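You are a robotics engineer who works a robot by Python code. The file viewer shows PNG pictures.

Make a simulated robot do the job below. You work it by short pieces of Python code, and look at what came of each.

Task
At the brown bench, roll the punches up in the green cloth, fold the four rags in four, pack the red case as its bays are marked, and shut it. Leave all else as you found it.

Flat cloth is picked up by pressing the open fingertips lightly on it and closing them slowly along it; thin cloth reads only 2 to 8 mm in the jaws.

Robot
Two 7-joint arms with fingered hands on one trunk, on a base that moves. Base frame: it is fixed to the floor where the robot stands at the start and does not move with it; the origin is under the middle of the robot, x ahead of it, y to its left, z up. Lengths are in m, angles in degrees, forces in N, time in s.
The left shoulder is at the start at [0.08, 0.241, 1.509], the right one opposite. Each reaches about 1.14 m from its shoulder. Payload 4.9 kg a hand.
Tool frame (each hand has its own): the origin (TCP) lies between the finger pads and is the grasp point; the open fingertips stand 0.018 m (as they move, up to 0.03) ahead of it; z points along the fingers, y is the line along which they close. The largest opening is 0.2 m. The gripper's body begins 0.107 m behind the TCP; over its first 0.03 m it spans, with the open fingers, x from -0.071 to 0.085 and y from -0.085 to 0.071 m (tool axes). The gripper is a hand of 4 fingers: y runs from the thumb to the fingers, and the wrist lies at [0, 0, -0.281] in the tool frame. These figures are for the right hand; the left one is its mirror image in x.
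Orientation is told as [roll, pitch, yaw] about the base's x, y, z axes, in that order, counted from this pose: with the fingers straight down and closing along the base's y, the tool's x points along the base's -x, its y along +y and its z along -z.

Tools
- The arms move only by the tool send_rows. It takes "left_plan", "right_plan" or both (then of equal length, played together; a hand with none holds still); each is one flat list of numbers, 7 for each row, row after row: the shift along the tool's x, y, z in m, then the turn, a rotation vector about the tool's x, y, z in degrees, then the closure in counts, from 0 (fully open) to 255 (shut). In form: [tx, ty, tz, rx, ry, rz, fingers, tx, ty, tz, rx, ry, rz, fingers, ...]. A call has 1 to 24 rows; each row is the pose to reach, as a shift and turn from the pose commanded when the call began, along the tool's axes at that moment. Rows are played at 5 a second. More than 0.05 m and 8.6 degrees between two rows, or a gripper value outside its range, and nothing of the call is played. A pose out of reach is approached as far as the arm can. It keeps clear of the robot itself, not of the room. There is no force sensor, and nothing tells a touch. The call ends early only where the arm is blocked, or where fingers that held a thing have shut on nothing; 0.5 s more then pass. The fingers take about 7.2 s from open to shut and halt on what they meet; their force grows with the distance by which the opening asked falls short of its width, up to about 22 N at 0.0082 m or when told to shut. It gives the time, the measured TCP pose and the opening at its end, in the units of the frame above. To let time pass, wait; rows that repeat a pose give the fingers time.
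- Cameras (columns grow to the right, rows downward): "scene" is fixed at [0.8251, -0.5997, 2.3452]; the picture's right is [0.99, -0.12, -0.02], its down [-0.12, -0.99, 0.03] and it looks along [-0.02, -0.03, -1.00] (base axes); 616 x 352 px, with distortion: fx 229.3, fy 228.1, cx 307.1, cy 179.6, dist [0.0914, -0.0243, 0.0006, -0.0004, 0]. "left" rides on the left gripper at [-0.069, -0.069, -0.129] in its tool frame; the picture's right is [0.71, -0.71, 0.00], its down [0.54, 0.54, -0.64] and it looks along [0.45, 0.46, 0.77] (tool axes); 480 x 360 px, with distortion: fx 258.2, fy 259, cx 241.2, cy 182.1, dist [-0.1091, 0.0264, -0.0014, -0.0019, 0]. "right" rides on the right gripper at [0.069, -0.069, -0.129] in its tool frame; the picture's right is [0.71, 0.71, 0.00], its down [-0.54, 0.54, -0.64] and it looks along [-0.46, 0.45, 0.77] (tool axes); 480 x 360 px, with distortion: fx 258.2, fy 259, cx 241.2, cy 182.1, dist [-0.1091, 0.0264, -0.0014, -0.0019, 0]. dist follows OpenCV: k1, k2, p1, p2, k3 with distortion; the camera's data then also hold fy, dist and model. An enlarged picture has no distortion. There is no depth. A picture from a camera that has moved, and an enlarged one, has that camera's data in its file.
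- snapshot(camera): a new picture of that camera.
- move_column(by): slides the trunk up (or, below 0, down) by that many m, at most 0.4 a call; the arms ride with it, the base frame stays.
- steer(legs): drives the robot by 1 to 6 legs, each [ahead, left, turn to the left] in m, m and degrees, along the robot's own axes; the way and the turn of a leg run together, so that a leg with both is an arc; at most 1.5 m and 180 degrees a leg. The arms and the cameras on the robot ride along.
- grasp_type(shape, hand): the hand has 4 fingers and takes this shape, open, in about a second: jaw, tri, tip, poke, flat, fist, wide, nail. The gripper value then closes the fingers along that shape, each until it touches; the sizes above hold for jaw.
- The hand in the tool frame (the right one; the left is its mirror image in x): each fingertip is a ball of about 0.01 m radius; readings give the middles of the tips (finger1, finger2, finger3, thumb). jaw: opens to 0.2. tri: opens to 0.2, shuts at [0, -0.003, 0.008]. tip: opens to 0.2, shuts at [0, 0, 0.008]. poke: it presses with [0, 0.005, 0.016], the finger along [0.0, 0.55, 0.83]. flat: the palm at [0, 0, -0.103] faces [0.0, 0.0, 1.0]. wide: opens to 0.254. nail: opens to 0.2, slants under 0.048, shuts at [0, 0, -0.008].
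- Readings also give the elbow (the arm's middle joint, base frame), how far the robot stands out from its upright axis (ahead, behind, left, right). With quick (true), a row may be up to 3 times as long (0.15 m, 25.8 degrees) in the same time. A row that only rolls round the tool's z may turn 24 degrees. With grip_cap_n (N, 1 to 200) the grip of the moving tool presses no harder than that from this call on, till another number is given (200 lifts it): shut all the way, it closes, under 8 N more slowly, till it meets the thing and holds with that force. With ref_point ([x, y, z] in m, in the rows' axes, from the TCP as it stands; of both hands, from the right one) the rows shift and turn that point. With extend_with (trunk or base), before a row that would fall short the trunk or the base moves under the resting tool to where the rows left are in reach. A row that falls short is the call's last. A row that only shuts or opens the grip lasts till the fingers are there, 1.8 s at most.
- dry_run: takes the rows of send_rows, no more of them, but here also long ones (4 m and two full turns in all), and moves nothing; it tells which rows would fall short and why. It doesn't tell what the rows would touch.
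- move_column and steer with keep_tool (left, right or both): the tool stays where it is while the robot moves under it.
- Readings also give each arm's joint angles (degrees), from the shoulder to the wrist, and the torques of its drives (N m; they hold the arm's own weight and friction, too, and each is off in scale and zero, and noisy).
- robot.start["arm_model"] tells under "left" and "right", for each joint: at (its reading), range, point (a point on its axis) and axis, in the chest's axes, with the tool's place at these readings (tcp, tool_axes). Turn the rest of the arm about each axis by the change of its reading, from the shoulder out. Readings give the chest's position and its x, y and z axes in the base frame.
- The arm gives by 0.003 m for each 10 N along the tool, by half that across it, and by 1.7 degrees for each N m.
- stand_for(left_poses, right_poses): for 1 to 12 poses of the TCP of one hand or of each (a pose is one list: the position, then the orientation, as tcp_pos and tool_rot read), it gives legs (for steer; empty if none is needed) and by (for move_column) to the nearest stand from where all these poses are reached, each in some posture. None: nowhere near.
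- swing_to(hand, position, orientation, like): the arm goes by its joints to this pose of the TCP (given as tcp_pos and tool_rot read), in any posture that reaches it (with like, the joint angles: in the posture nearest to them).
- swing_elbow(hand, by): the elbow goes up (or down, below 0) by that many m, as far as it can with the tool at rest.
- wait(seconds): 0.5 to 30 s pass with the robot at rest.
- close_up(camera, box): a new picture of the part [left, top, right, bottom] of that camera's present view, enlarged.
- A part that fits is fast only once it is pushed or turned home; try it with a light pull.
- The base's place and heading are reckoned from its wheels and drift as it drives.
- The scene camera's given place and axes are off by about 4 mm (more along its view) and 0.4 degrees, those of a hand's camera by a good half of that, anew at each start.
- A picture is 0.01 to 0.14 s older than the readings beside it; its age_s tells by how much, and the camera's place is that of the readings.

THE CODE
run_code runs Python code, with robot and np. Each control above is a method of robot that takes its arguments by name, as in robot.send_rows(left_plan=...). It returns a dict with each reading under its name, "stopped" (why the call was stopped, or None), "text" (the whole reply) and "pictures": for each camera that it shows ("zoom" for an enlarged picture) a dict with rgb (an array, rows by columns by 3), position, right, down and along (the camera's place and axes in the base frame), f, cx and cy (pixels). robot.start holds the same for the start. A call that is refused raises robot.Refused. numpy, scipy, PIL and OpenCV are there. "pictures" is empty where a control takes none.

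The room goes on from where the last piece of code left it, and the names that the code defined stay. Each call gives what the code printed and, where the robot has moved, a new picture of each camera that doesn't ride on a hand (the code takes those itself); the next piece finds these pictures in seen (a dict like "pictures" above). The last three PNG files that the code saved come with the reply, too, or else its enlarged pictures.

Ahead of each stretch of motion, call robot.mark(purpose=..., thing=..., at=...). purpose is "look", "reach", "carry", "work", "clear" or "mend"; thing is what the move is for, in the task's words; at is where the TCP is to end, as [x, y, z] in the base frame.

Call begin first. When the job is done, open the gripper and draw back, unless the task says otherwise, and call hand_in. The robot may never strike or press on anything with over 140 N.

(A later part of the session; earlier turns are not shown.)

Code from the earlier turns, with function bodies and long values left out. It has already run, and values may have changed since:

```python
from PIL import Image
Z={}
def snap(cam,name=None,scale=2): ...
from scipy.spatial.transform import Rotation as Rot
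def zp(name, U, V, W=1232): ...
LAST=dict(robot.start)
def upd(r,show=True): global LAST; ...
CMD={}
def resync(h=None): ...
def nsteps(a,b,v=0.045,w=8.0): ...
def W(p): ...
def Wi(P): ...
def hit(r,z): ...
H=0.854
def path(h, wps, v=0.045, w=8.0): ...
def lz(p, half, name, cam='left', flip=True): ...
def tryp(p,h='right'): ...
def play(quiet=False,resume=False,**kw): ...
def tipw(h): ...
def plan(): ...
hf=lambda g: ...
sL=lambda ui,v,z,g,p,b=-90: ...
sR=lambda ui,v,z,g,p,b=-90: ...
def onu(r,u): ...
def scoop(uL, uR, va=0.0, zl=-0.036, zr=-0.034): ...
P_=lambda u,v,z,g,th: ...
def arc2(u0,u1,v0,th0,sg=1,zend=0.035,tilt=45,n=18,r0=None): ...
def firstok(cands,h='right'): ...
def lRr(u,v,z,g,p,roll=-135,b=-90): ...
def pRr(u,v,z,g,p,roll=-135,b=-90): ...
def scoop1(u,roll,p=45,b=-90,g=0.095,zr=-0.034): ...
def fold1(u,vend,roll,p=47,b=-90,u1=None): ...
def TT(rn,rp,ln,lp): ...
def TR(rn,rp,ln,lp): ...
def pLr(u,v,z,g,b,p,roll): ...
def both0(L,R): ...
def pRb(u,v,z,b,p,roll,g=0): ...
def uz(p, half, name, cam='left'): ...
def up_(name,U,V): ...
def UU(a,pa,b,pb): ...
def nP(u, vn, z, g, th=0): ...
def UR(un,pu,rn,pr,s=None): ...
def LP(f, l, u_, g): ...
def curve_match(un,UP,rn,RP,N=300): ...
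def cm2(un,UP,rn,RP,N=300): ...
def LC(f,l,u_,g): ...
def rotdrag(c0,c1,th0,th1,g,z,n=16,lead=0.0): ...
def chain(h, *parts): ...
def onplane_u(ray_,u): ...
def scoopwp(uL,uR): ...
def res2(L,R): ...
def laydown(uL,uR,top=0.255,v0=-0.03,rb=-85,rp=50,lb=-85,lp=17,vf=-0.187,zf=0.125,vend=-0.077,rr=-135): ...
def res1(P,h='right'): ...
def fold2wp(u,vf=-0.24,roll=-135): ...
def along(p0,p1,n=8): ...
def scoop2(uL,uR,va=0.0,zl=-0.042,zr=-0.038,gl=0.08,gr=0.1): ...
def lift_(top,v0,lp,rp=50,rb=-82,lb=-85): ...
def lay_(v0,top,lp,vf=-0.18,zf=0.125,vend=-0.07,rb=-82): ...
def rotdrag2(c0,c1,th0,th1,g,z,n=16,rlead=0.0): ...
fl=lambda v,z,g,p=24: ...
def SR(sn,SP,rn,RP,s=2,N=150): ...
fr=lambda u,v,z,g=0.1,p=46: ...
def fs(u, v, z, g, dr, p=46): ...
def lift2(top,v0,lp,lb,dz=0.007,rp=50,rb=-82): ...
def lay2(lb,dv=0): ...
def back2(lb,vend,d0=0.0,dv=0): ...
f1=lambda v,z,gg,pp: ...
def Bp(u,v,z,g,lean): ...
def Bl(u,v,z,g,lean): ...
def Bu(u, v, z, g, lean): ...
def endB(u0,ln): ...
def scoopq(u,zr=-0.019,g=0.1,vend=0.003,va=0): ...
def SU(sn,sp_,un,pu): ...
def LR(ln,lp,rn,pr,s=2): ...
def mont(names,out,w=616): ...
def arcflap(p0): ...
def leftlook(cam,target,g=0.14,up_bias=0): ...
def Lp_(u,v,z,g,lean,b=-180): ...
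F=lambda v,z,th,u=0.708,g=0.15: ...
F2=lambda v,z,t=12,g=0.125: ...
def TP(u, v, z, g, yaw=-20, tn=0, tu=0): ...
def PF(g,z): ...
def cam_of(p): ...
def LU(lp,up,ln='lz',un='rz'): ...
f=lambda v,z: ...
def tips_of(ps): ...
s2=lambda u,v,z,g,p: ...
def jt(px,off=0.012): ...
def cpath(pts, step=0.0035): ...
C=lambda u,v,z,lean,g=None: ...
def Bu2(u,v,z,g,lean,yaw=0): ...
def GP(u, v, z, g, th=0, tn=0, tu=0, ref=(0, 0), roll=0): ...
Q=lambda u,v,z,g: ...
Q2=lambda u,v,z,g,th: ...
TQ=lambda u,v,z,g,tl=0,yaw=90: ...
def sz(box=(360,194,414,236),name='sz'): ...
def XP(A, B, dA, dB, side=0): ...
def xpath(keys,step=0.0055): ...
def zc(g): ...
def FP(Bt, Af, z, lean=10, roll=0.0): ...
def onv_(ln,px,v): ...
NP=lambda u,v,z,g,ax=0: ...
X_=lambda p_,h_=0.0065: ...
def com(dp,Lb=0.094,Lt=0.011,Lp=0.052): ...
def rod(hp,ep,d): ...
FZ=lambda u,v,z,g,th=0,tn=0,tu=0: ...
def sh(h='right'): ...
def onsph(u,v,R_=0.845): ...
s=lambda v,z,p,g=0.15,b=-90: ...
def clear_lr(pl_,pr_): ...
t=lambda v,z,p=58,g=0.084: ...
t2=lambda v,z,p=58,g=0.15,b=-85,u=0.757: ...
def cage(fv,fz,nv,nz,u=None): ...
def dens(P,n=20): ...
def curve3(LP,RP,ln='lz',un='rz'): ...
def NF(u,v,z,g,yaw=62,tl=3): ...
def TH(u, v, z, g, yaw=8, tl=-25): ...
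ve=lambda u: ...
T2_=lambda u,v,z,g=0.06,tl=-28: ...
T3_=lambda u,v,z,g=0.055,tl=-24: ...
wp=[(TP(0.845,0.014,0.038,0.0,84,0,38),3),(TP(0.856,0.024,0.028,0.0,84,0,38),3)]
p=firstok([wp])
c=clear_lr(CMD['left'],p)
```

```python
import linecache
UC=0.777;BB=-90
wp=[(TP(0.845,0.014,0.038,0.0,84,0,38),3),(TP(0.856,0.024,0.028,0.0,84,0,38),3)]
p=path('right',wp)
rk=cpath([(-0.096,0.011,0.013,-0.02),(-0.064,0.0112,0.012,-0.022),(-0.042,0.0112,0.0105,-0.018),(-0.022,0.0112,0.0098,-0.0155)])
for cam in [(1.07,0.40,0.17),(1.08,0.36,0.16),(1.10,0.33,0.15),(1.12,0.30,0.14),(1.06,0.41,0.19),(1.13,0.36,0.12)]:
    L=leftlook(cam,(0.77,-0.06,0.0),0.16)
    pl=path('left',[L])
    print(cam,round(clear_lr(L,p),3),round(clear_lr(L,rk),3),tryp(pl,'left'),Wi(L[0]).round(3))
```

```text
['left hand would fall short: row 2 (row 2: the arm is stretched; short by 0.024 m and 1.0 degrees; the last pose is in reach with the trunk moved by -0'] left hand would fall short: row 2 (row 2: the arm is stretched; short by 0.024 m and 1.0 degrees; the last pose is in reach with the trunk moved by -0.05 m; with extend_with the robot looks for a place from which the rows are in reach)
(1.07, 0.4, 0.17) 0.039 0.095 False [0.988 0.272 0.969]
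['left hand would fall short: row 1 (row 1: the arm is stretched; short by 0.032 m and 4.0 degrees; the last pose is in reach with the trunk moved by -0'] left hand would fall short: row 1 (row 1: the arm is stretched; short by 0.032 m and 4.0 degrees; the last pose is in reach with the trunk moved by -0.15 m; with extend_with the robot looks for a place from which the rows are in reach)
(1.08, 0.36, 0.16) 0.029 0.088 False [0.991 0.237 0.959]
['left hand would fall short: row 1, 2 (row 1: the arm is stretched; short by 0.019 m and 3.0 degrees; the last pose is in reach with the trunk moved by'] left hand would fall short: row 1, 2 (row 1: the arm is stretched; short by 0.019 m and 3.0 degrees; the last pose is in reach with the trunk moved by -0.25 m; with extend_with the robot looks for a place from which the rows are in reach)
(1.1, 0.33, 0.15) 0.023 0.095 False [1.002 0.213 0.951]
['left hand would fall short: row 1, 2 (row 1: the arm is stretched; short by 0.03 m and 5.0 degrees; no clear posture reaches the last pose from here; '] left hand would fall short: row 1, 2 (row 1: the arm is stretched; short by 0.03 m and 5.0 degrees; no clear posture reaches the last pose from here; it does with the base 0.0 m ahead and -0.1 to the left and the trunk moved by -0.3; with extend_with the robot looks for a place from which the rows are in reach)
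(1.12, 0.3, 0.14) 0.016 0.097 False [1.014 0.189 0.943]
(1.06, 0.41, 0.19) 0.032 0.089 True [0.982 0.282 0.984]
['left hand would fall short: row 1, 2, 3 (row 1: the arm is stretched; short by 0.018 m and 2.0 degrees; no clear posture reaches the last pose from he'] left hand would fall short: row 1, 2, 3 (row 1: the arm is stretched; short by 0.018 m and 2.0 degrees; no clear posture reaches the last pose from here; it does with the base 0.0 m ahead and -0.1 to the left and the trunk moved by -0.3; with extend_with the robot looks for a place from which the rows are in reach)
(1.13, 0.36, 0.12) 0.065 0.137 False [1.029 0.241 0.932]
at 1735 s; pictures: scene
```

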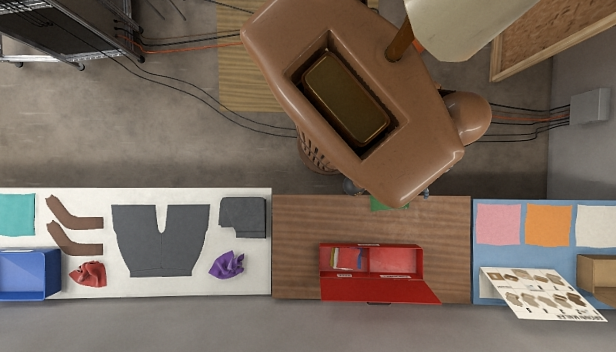

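```python
L=leftlook((1.06,0.41,0.19),(0.77,-0.06,0.0),0.16)
pl=path('left',[(L,3)])
play(left=pl,right=p,resume=True)
lz([0.76,-0.05,H+0.02],0.16,'a')
snap('right','r')
```

```text
left t 1737.2 tcp [0.9826 0.2821 0.9839] err [ 0.5  0.5 -0.1] gap 0.159 q [-52.0, 55.5, -36.5, 26.0, 61.3, -82.3, -147.0]
right t 1737.2 tcp [0.8566 0.0295 0.8877] err [ 0.1  0.6 -0.6] gap 0.0 q [-4.1, -37.8, 32.2, 115.4, -16.0, -97.8, -67.0]
at 1737 s; pictures: scene, z_a.png, s_r.png
```

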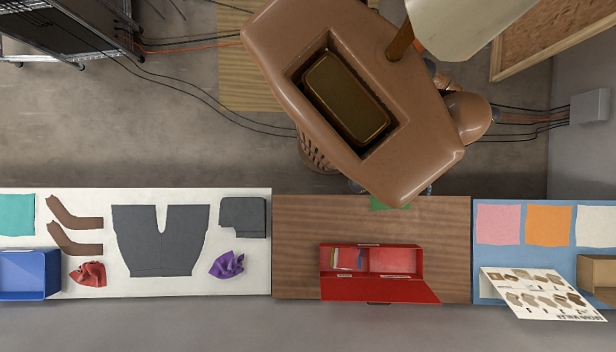

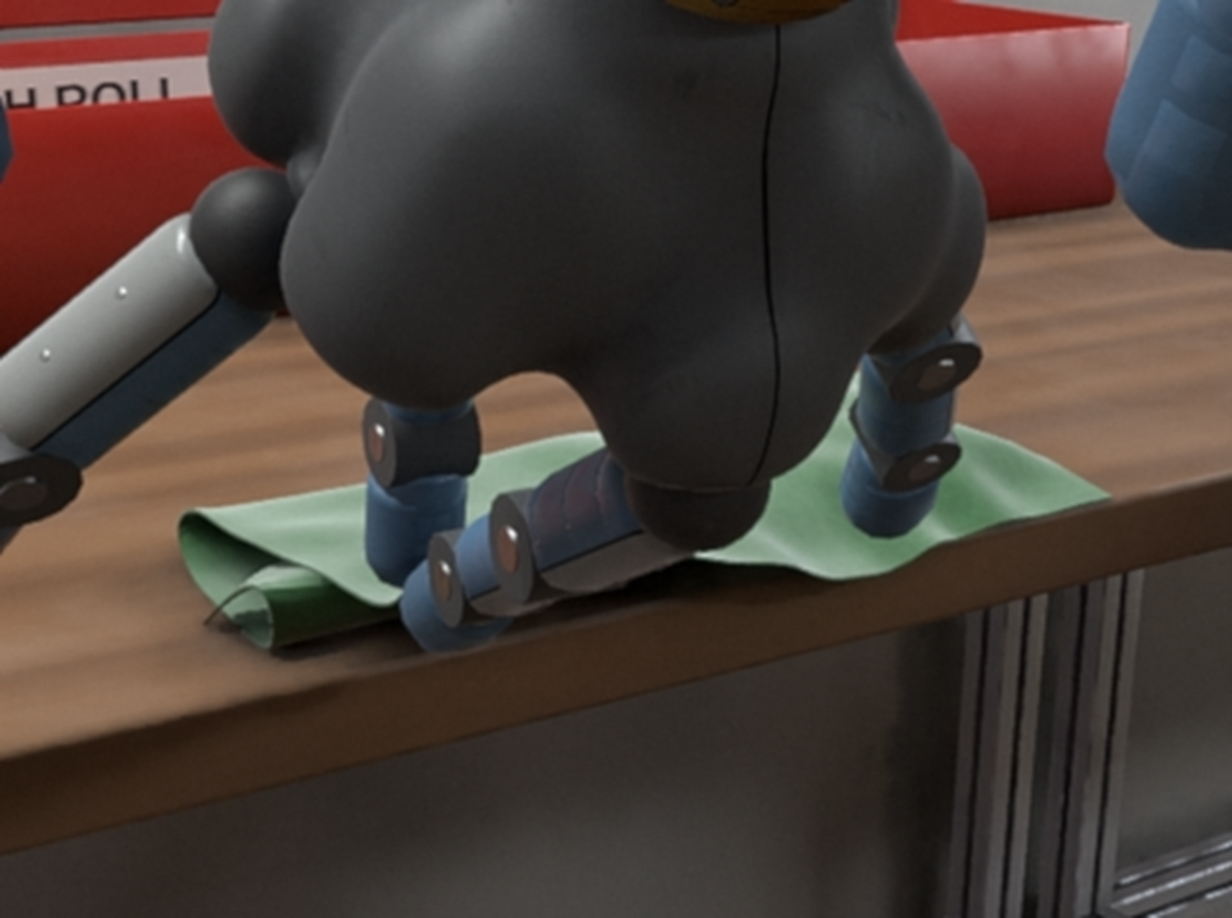

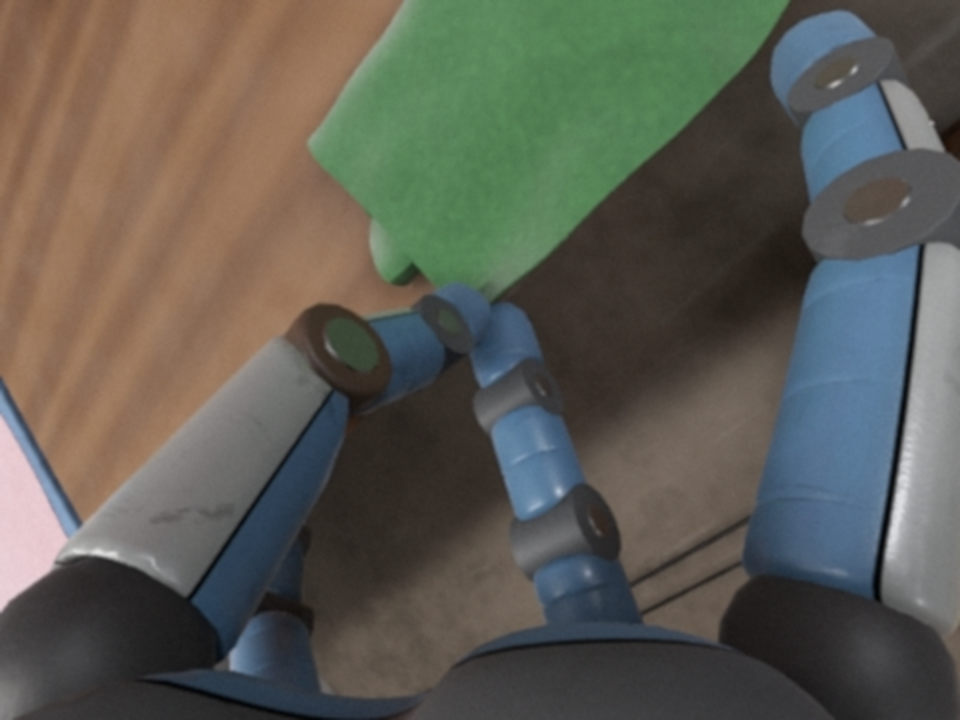

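```python
robot.mark(purpose='clear',thing='green cloth: let go of the corner',at=list(W([0.83,0.07,H+0.05])))
wp=[(TP(0.857,0.028,0.014,0.0,84,0,38),2),(TP(0.857,0.029,0.012,0.026,84,0,38),1),(TP(0.857,0.03,0.012,0.026,84,0,38),1),(TP(0.852,0.055,0.016,0.03,84,0,34),2),(TP(0.82,0.06,0.06,0.04,86,0,24),3)]
p=firstok([wp]);print(clear_lr(CMD['left'],p))
play(right=p,resume=True)
lz([0.76,-0.05,H+0.02],0.16,'a')
snap('right','r')
```

```text
cand 0 9
0.019376328377672322
right t 1739.5 tcp [0.8199 0.064  0.9213] err [-0.3  0.8 -0. ] gap 0.0396 q [2.0, -45.4, 31.6, 127.7, -1.0, -95.0, -71.0]
at 1739 s; pictures: scene, z_a.png, s_r.png
```

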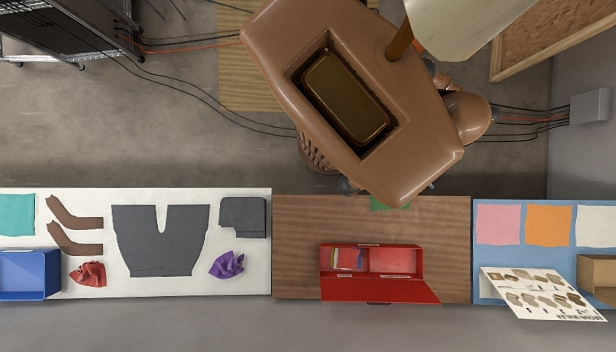

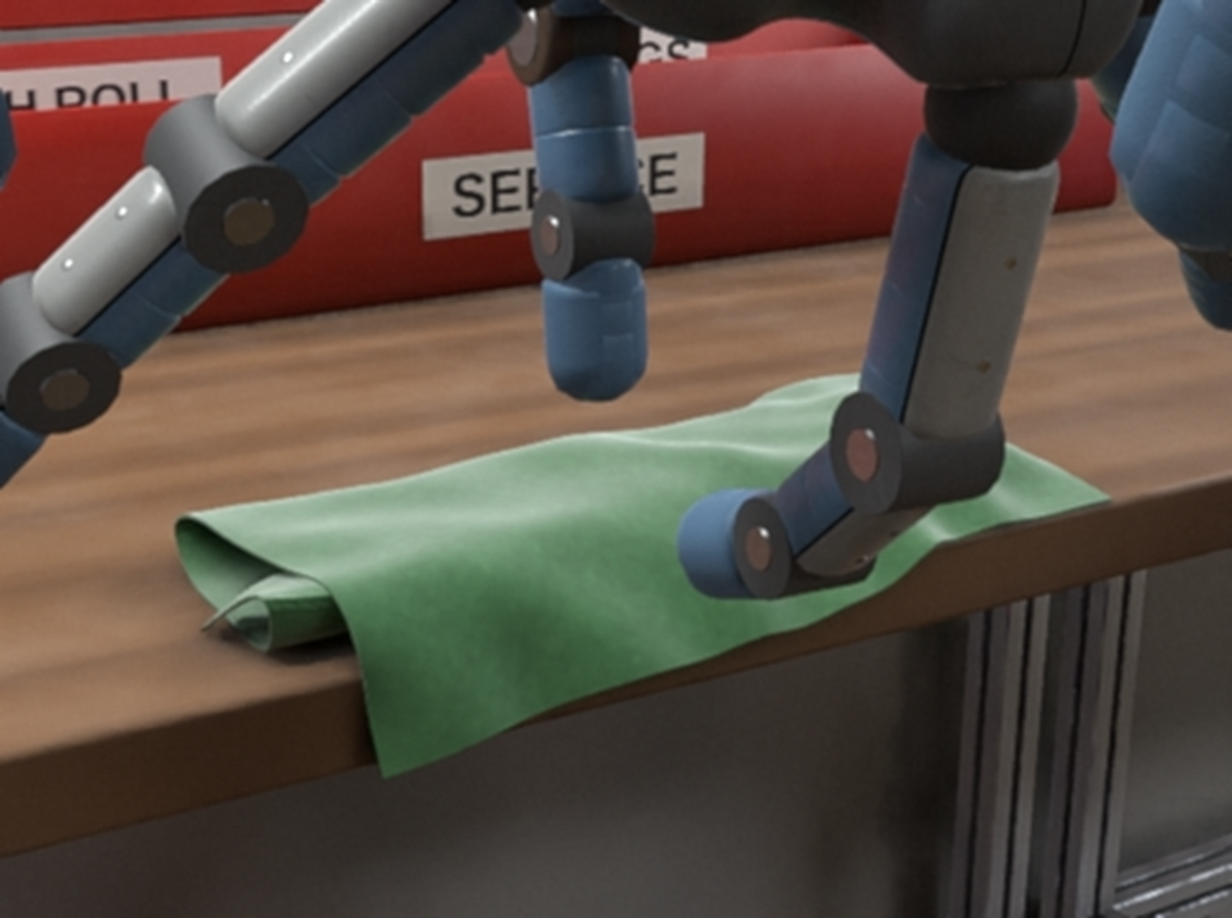

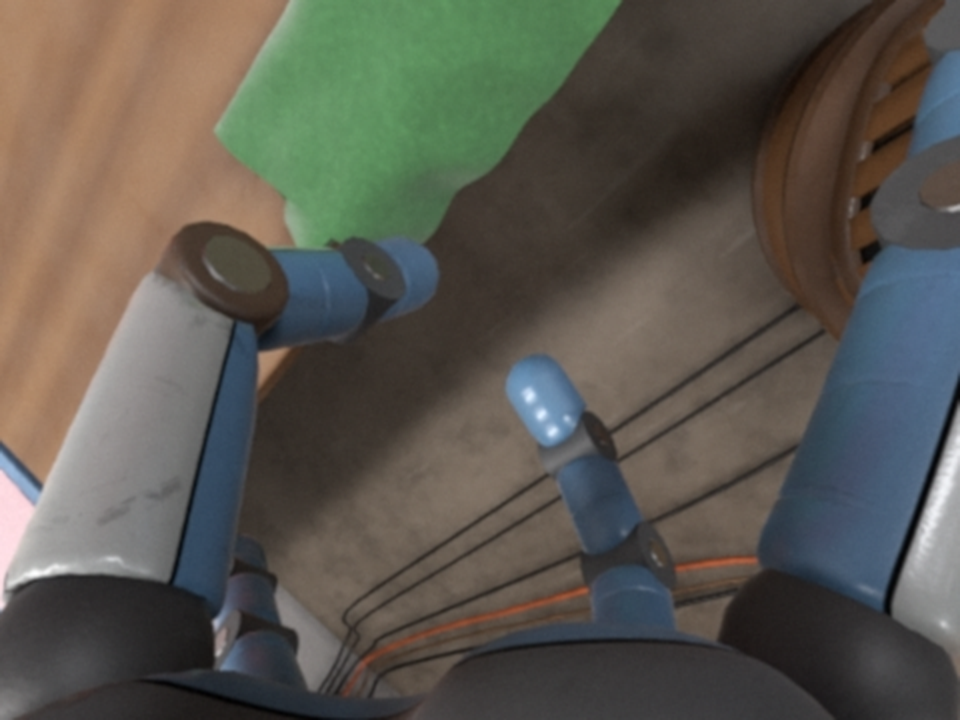

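```python
lz([0.76,-0.03,H+0.0],0.16,'lz')
uz([0.78,-0.03,H+0.0],0.14,'rz','right')
```

```text
at 1739 s; pictures: z_lz.png, z_rz.png
```

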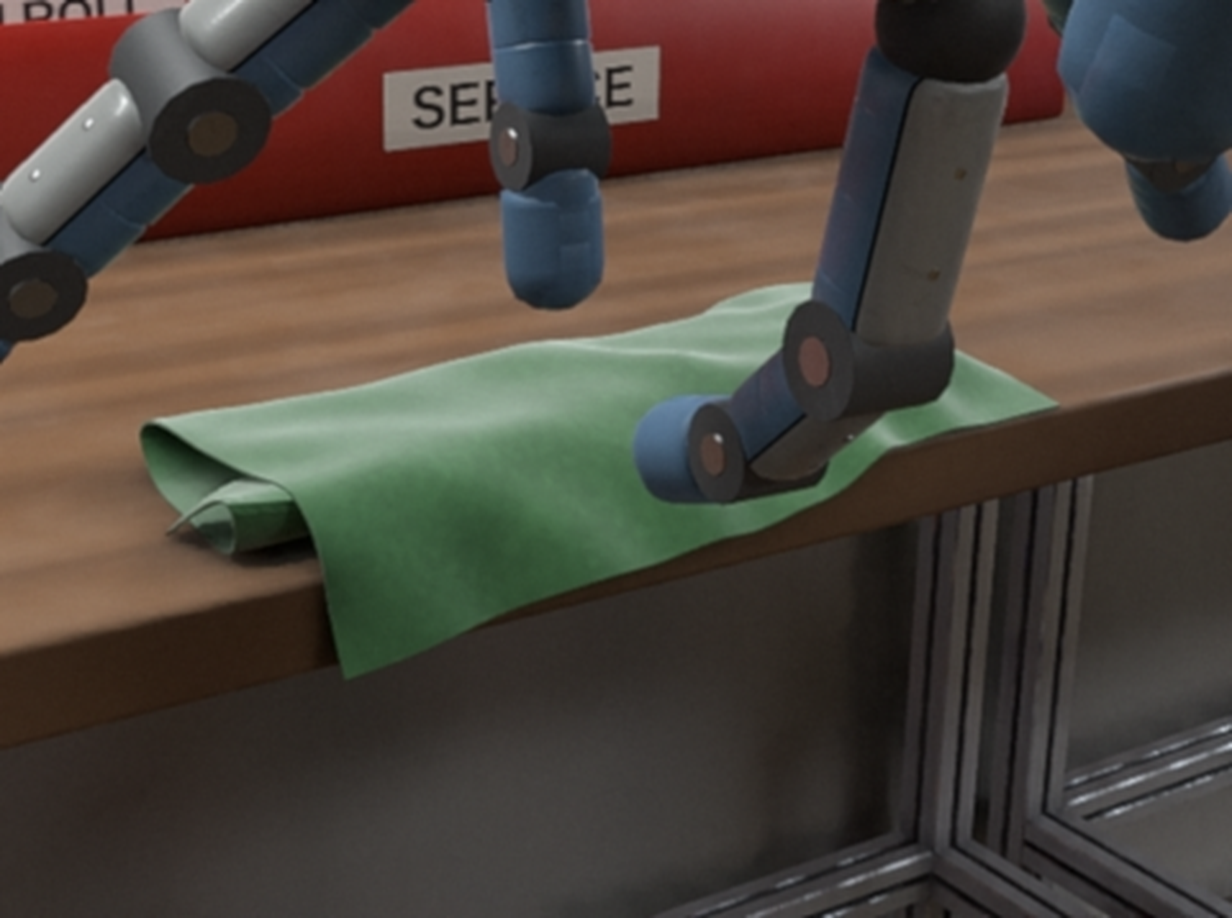

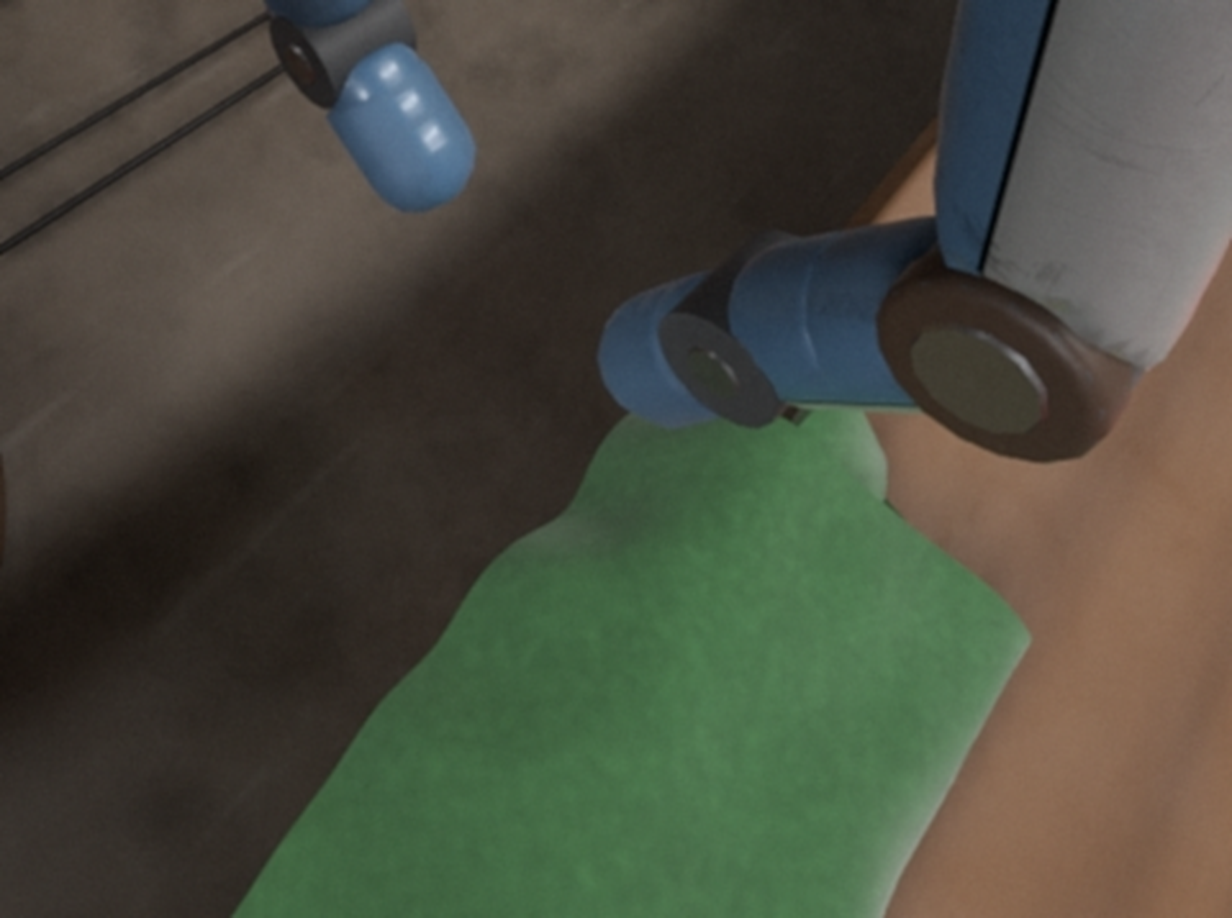

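```python
curve3([(347,680),(440,642),(510,612),(600,580),(690,552),(760,528),(830,495),(890,452),(1055,405)],[(615,428),(568,510),(510,548),(430,652),(385,700),(310,805),(240,910)])
for p_ in [(1030,638),(965,770),(885,910)]:print(X_(p_,0.015))
for p_ in [(410,300),(540,283),(650,278),(755,268)]:print(Wi(hit(zp('sz',*p_),H+0.012)) if False else '')
A=cage(-0.118,0.04,0.034,0.018)
print(nsteps(CMD['right'],A,0.045,8),np.degrees(Rot.from_matrix(CMD['right'][1].T@A[1]).as_rotvec()).round(1))
p=path('right',[A]);print(tryp(p),clear_lr(CMD['left'],[[CMD['right'][0],CMD['right'][1],0]]+p))
```

```text
(615, 428) [407. 655.] [ 0.8443  0.0126 -0.0211] 0.0001
(568, 510) [489. 621.] [ 0.8196  0.0082 -0.0198] 0.0001
(510, 548) [568. 591.] [ 0.8011  0.0141 -0.014 ] 0.0002
(430, 652) [658. 562.] [ 0.7729  0.0123 -0.0132] 0.0002
(385, 700) [704. 547.] [ 0.7597  0.0131 -0.0118] 0.0001
(310, 805) [774. 521.] [ 0.7365  0.0112 -0.0102] 0.0002
(240, 910) [826. 497.] [ 0.7169  0.0086 -0.0081] 0.0
[ 0.8692 -0.0848]
[ 0.8342 -0.0853]
[ 0.8007 -0.0838]




6 [-15.3   5.1  40.9]
True 0.07991687783806752
at 1739 s; pictures: scene
```

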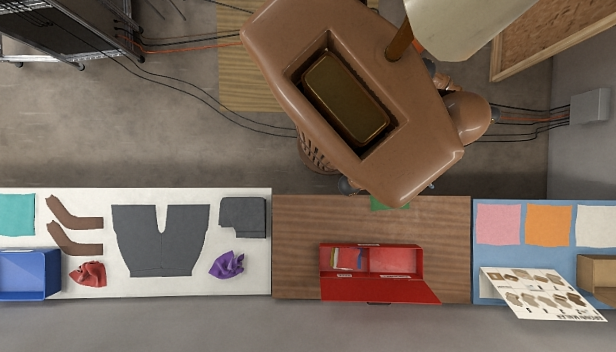

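```python
robot.mark(purpose='reach',thing='punch roll: cradle it at the bench edge',at=list(W([0.77,-0.04,H+0.005])))
upd(robot.grasp_type(shape='jaw',hand='right'));resync()
print(LAST['right_finger_gap'],CMD['right'][2])
A=cage(-0.118,0.05,0.034,0.028,0.77);B=cage(-0.117,0.028,0.034,0.004,0.77)
p=firstok([[A,(B,2)]])
print(min(tips_of(q)[:,2].min() for q in p))
play(right=p,resume=True);print(tipw('right'))
lz([0.76,-0.03,H+0.0],0.16,'lz');snap('right','r')
uz([0.76,-0.04,H+0.01],0.16,'rz','right')
```

```text
0.1914 204.0
cand 0 8
0.004000000000000115
right t 1742.6 tcp [ 0.7695 -0.0399  0.8776] err [-0.5  0.4 -0.3] gap 0.1956 q [12.6, -47.7, 46.8, 116.1, 24.3, -79.3, -55.2]
[[ 0.693   0.0339  0.0037]
 [ 0.8465  0.0345  0.004 ]
 [ 0.845  -0.1172  0.028 ]
 [ 0.6925 -0.1164  0.0266]]
Traceback (most recent call last):
  File "code691", line 9, in <module>
    uz([0.76,-0.04,H+0.01],0.16,'rz','right')
    ~~^^^^^^^^^^^^^^^^^^^^^^^^^^^^^^^^^^^^^^^
  File "code283", line 4, in uz
    z=dict(lz(p,half,name,cam,flip=False))
           ~~^^^^^^^^^^^^^^^^^^^^^^^^^^^^
  File "code57", line 7, in lz
    z=robot.close_up(camera=cam,box=[int(x0),int(y0),int(x0+2*hx),int(y0+2*hy)])['pictures']['zoom']
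      ~~~~~~~~~~~~~~^^^^^^^^^^^^^^^^^^^^^^^^^^^^^^^^^^^^^^^^^^^^^^^^^^^^^^^^^^^^
Refused: -10 is not a number from 0 to 480
at 1743 s; pictures: scene, z_lz.png, s_r.png
```

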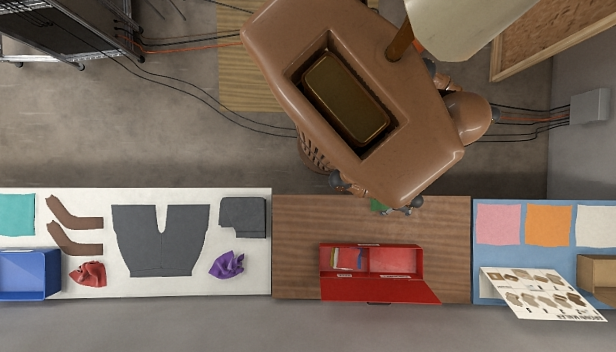

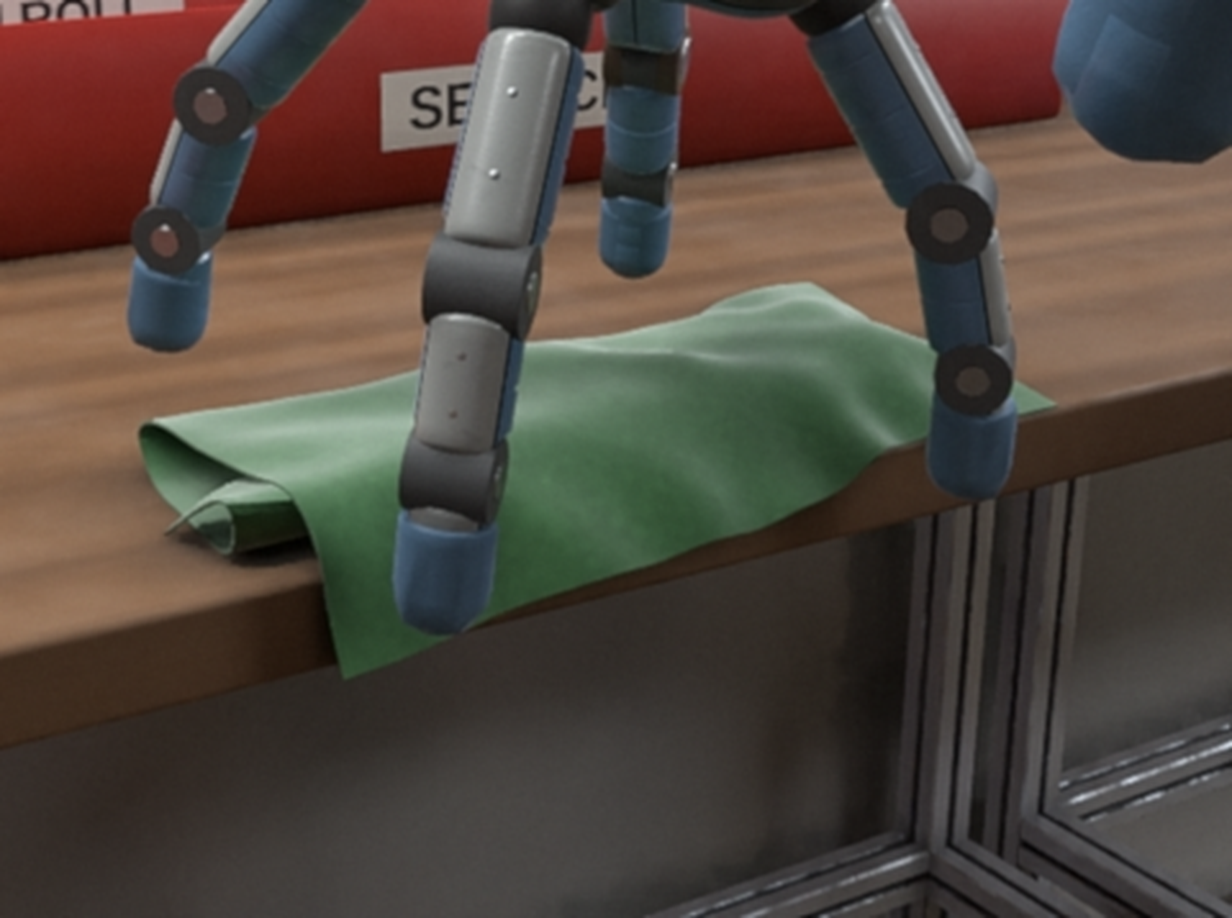

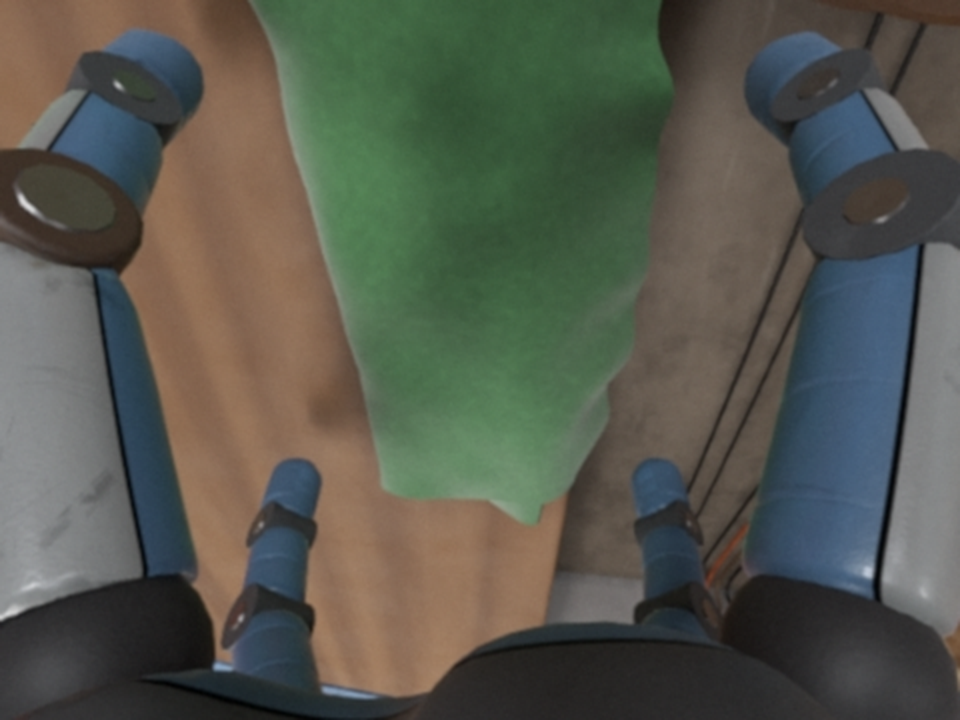

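```python
def cpath5(pts,step=0.0035):
    out=[]
    for a,b in zip(pts[:-1],pts[1:]):
        a=np.array(a,float);b=np.array(b,float);sp=lambda x:np.hypot(x[2]-x[0],x[1]-x[3])
        n=int(max(1,np.ceil(abs(sp(a)-sp(b))/step),np.ceil(np.abs(a-b).max()/0.012)))
        out+=[cage(*(a+(b-a)*k/n)) for k in range(1,n+1)]
    return out
robot.mark(purpose='work',thing='punch roll: roll it on to the bench edge',at=list(W([0.772,-0.025,H+0.0])))
S1=(-0.082,0.0105,0.028,-0.019,0.771)
p=cpath5([(-0.117,0.028,0.034,0.004,0.77),(-0.112,0.0105,0.031,-0.014,0.77),(-0.095,0.0105,0.027,-0.018,0.77),S1])
print(len(p),tryp(p))
play(right=p,resume=True,grip_cap_n=20);print(tipw('right'))
lz([0.76,-0.02,H+0.0],0.15,'lz');snap('right','r')
```

```text
13 True
right t 1745.6 tcp [ 0.7713 -0.0252  0.8571] err [ 0.2 -0.3 -0.4] gap 0.1356 q [11.3, -48.7, 39.8, 116.2, 14.1, -76.0, -46.3]
[[ 0.7196  0.0225 -0.0182]
 [ 0.8232  0.0223 -0.018 ]
 [ 0.8249 -0.0797  0.009 ]
 [ 0.7176 -0.0798  0.0096]]
at 1746 s; pictures: scene, z_lz.png, s_r.png
```

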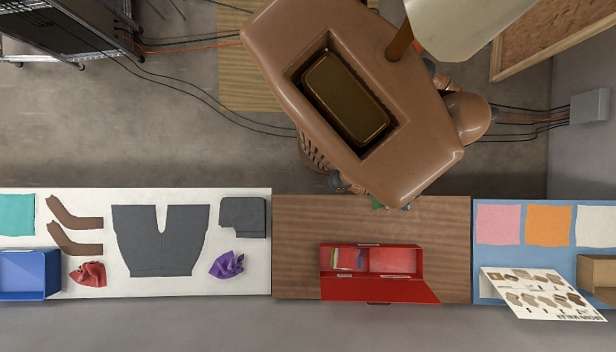

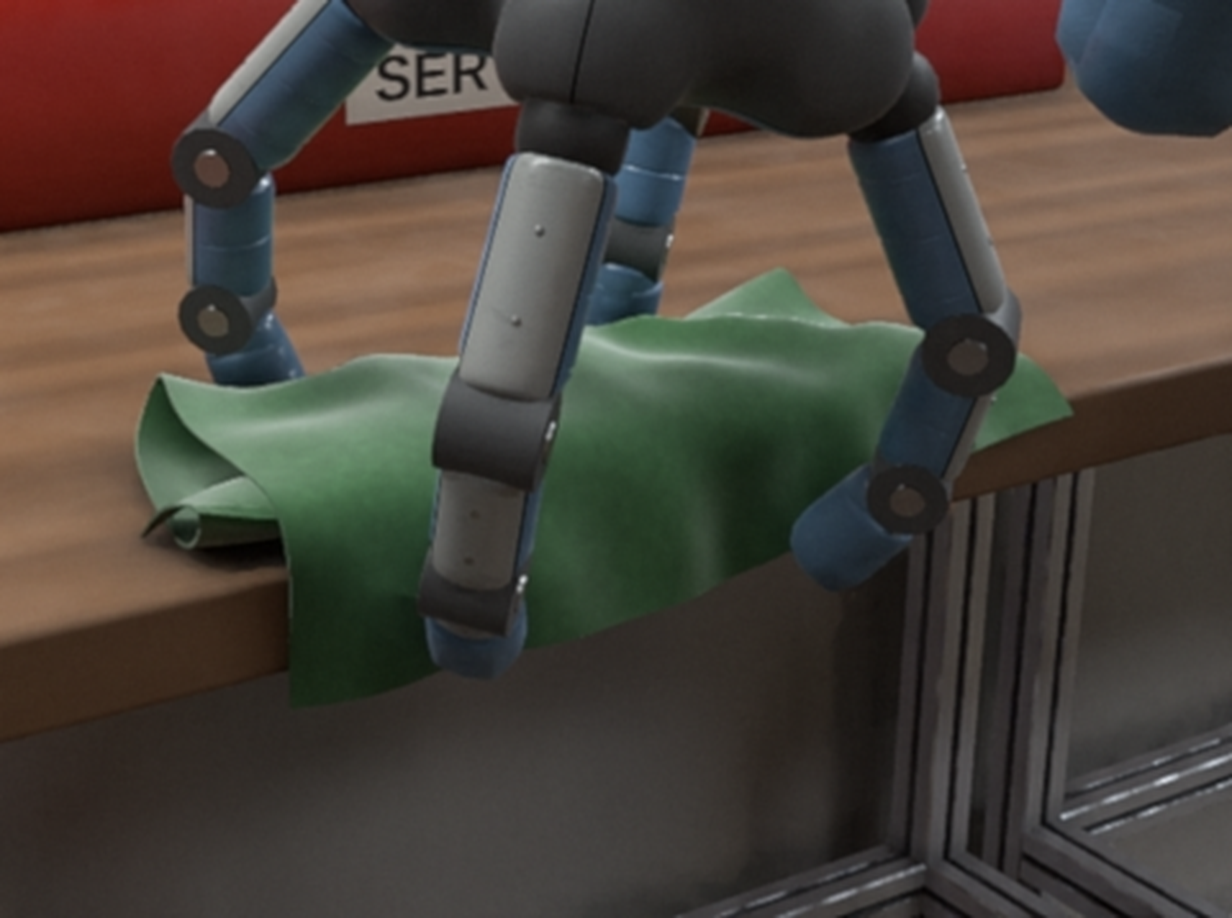

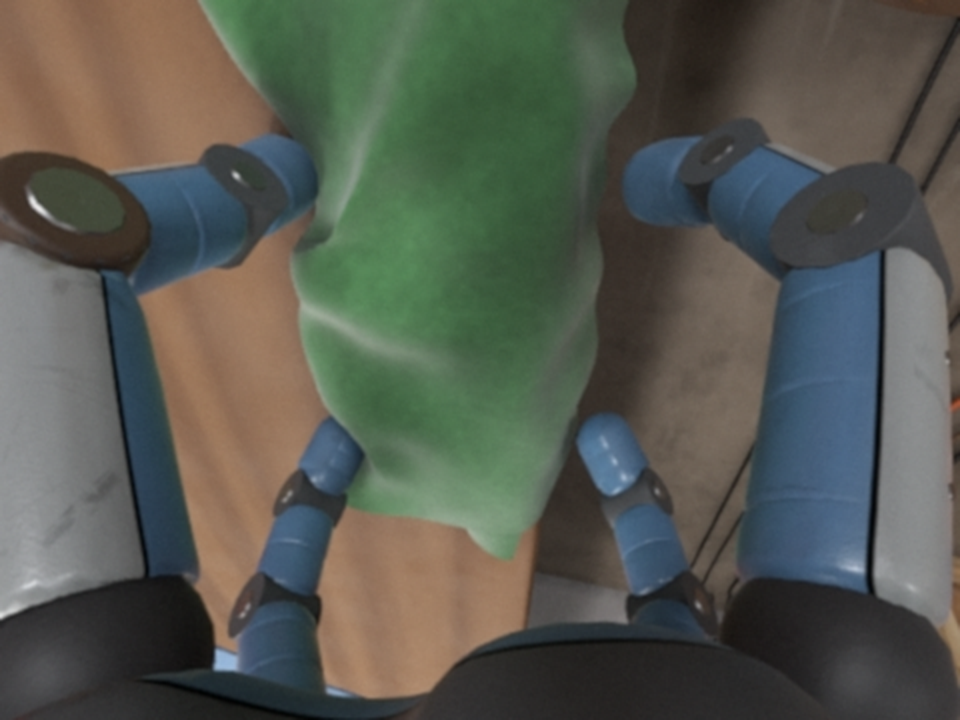

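```python
print(CMD['right'][2],0.2*(1-CMD['right'][2]/255),LAST['right_finger_gap'],LAST['right_fingertips'])
print(tips_of(CMD['right']).round(4))
r=robot.snapshot(camera='right');print(r.get('right_finger_gap'),r.get('right_fingertips'))
```

```text
73.87280178313164 0.14206054762107323 0.1356 [[0.073, -0.0004, 0.0084], [-0.0001, 0.073, 0.0079], [-0.0762, 0.0, 0.0083], [-0.0009, -0.0764, 0.008]]
[[ 0.7141  0.028  -0.019 ]
 [ 0.8279  0.028  -0.019 ]
 [ 0.8279 -0.082   0.0105]
 [ 0.7141 -0.082   0.0105]]
None None
at 1746 s; pictures: none, as the robot has not moved
```

```python
S2=(-0.069,0.0112,0.016,-0.021,0.773)
p=cpath5([S1,(-0.072,0.011,0.026,-0.02,0.772),S2],0.0042)
print(len(p),tryp(p))
play(right=p,resume=True);print(tipw('right'),0.2*(1-CMD['right'][2]/255))
lz([0.77,-0.01,H+0.0],0.14,'lz');snap('right','r')
```

```text
6 True
right t 1747.9 tcp [ 0.7729 -0.0216  0.8561] err [ 0.2  2.1 -0.5] gap 0.0909 q [12.1, -48.0, 35.9, 116.8, 5.5, -76.4, -42.3]
[[ 0.7418  0.0087 -0.0144]
 [ 0.8064  0.0093 -0.0152]
 [ 0.8068 -0.0557  0.0099]
 [ 0.7346 -0.0587  0.0098]] 0.10954446701433712
at 1748 s; pictures: scene, z_lz.png, s_r.png
```

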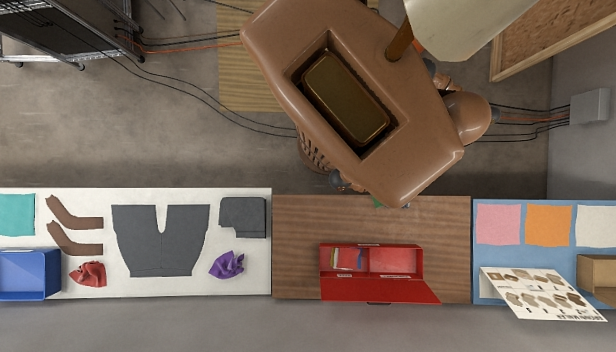

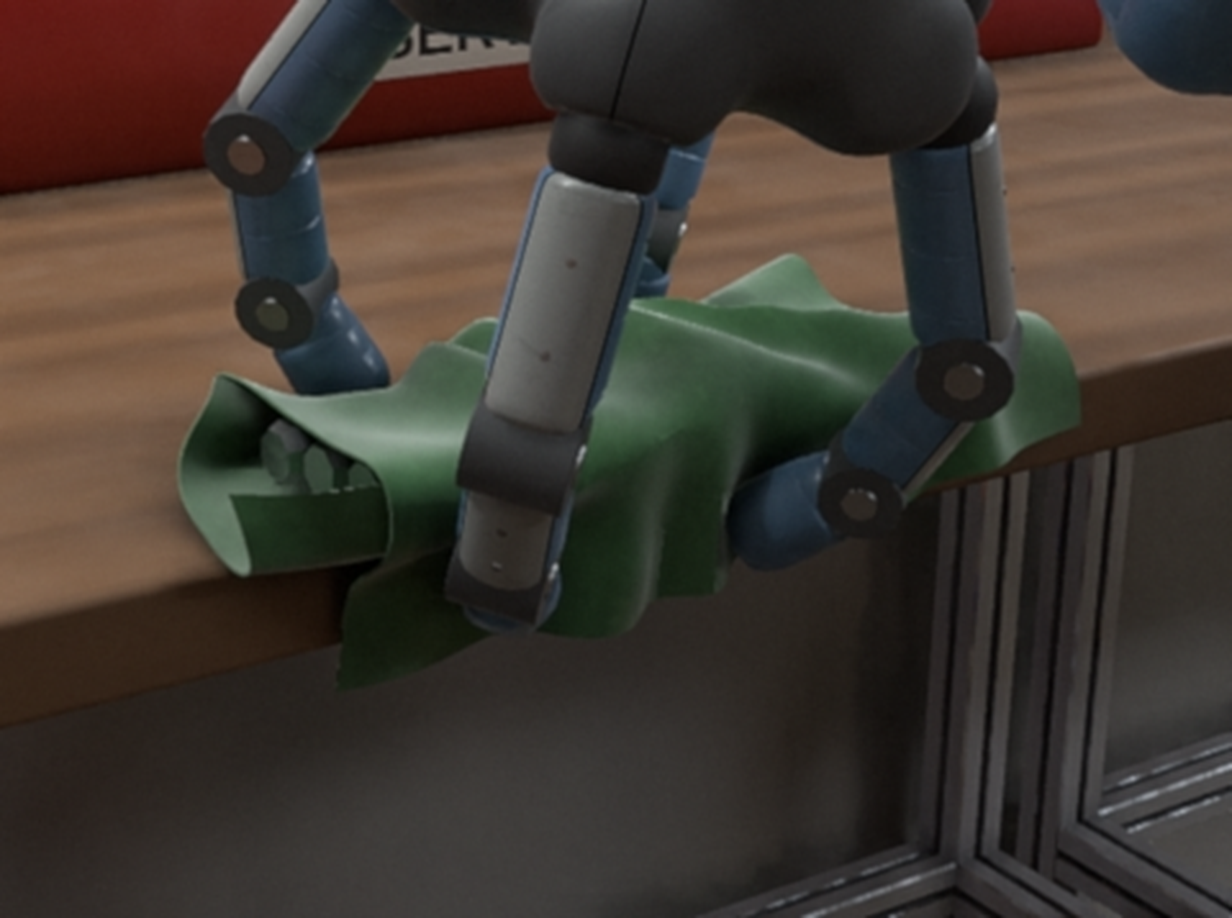

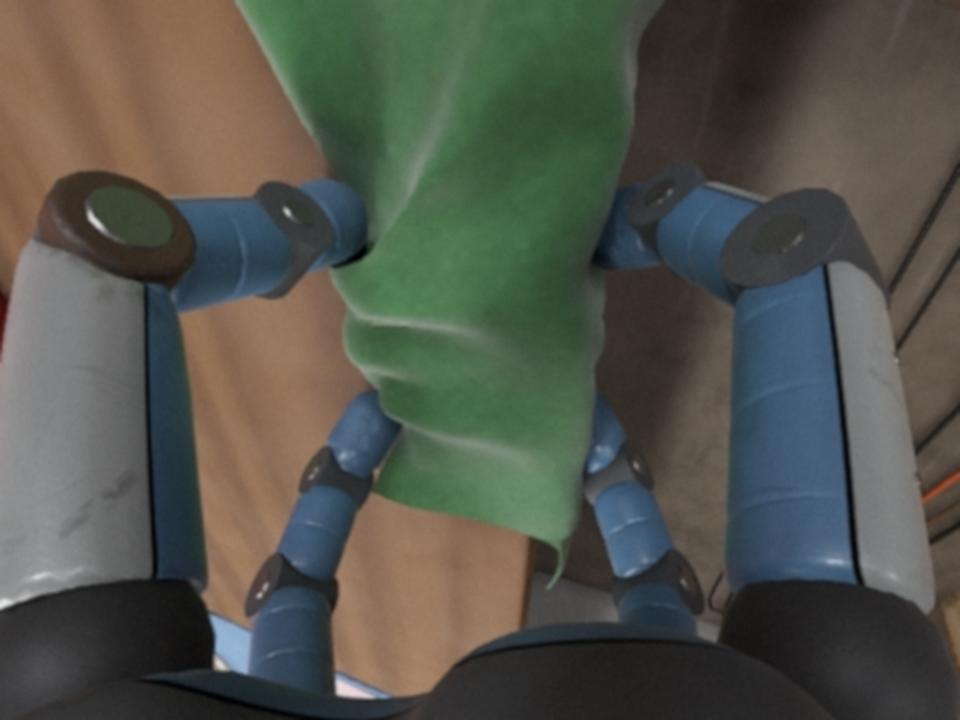

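```python
print(LAST['right_fingertips'],LAST['right_finger_gap']);print(LAST['text'][-900:])
lz([0.84,-0.02,H+0.005],0.06,'lz2')
z=robot.close_up(camera='right',box=[130,60,350,225])['pictures']['zoom'];Z['rz']=z;z['Wd']=1232
Image.fromarray(z['rgb']).resize((1232,924),Image.LANCZOS).save('z_rz.png')
```

```text
[[0.0462, 0.002, 0.0049], [0.0012, 0.0484, 0.0053], [-0.0485, -0.0005, 0.0046], [0.0005, -0.0536, 0.0059]] 0.0909
_joint angles: [-51.9, 55.4, -36.5, 26.2, 61.3, -82.4, -146.9]
left_joint torques: [-0.93, 45.22, 5.25, 13.45, 0.74, -0.08, 0.13]
left_elbow: [1.337, -0.245, 1.351]
right_tcp_pos: [1.353, -0.8301, 0.8561]
right_tool_rot: [-14.9, -14.3, -50.0]
right_finger_gap: 0.0909
right_shape: jaw
right_fingertips: [[0.0462, 0.002, 0.0049], [0.0012, 0.0484, 0.0053], [-0.0485, -0.0005, 0.0046], [0.0005, -0.0536, 0.0059]]
right_joint angles: [12.1, -48.0, 35.9, 116.8, 5.5, -76.4, -42.3]
right_joint torques: [0.53, -15.65, 6.39, 7.31, -2.0, -0.32, 0.07]
right_elbow: [0.978, -0.65, 1.253]
right joints allow a turn about the tool's z of: [0.0, -160.0]
trunk travel left (down, up): [-0.596, 0.244]
robot x, y, heading: [1.0452, -0.3572, 35.4]
stands out: [0.54, 0.32, 0.35, 0.65]
chest position: [1.051, -0.3571, 1.5774]
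chest axes: [[0.8139, 0.5809, -0.0011], [-0.5809, 0.8139, 0.0026], [0.0024, -0.0015, 1.0]]
at 1748 s; pictures: z_lz2.png, z_rz.png
```

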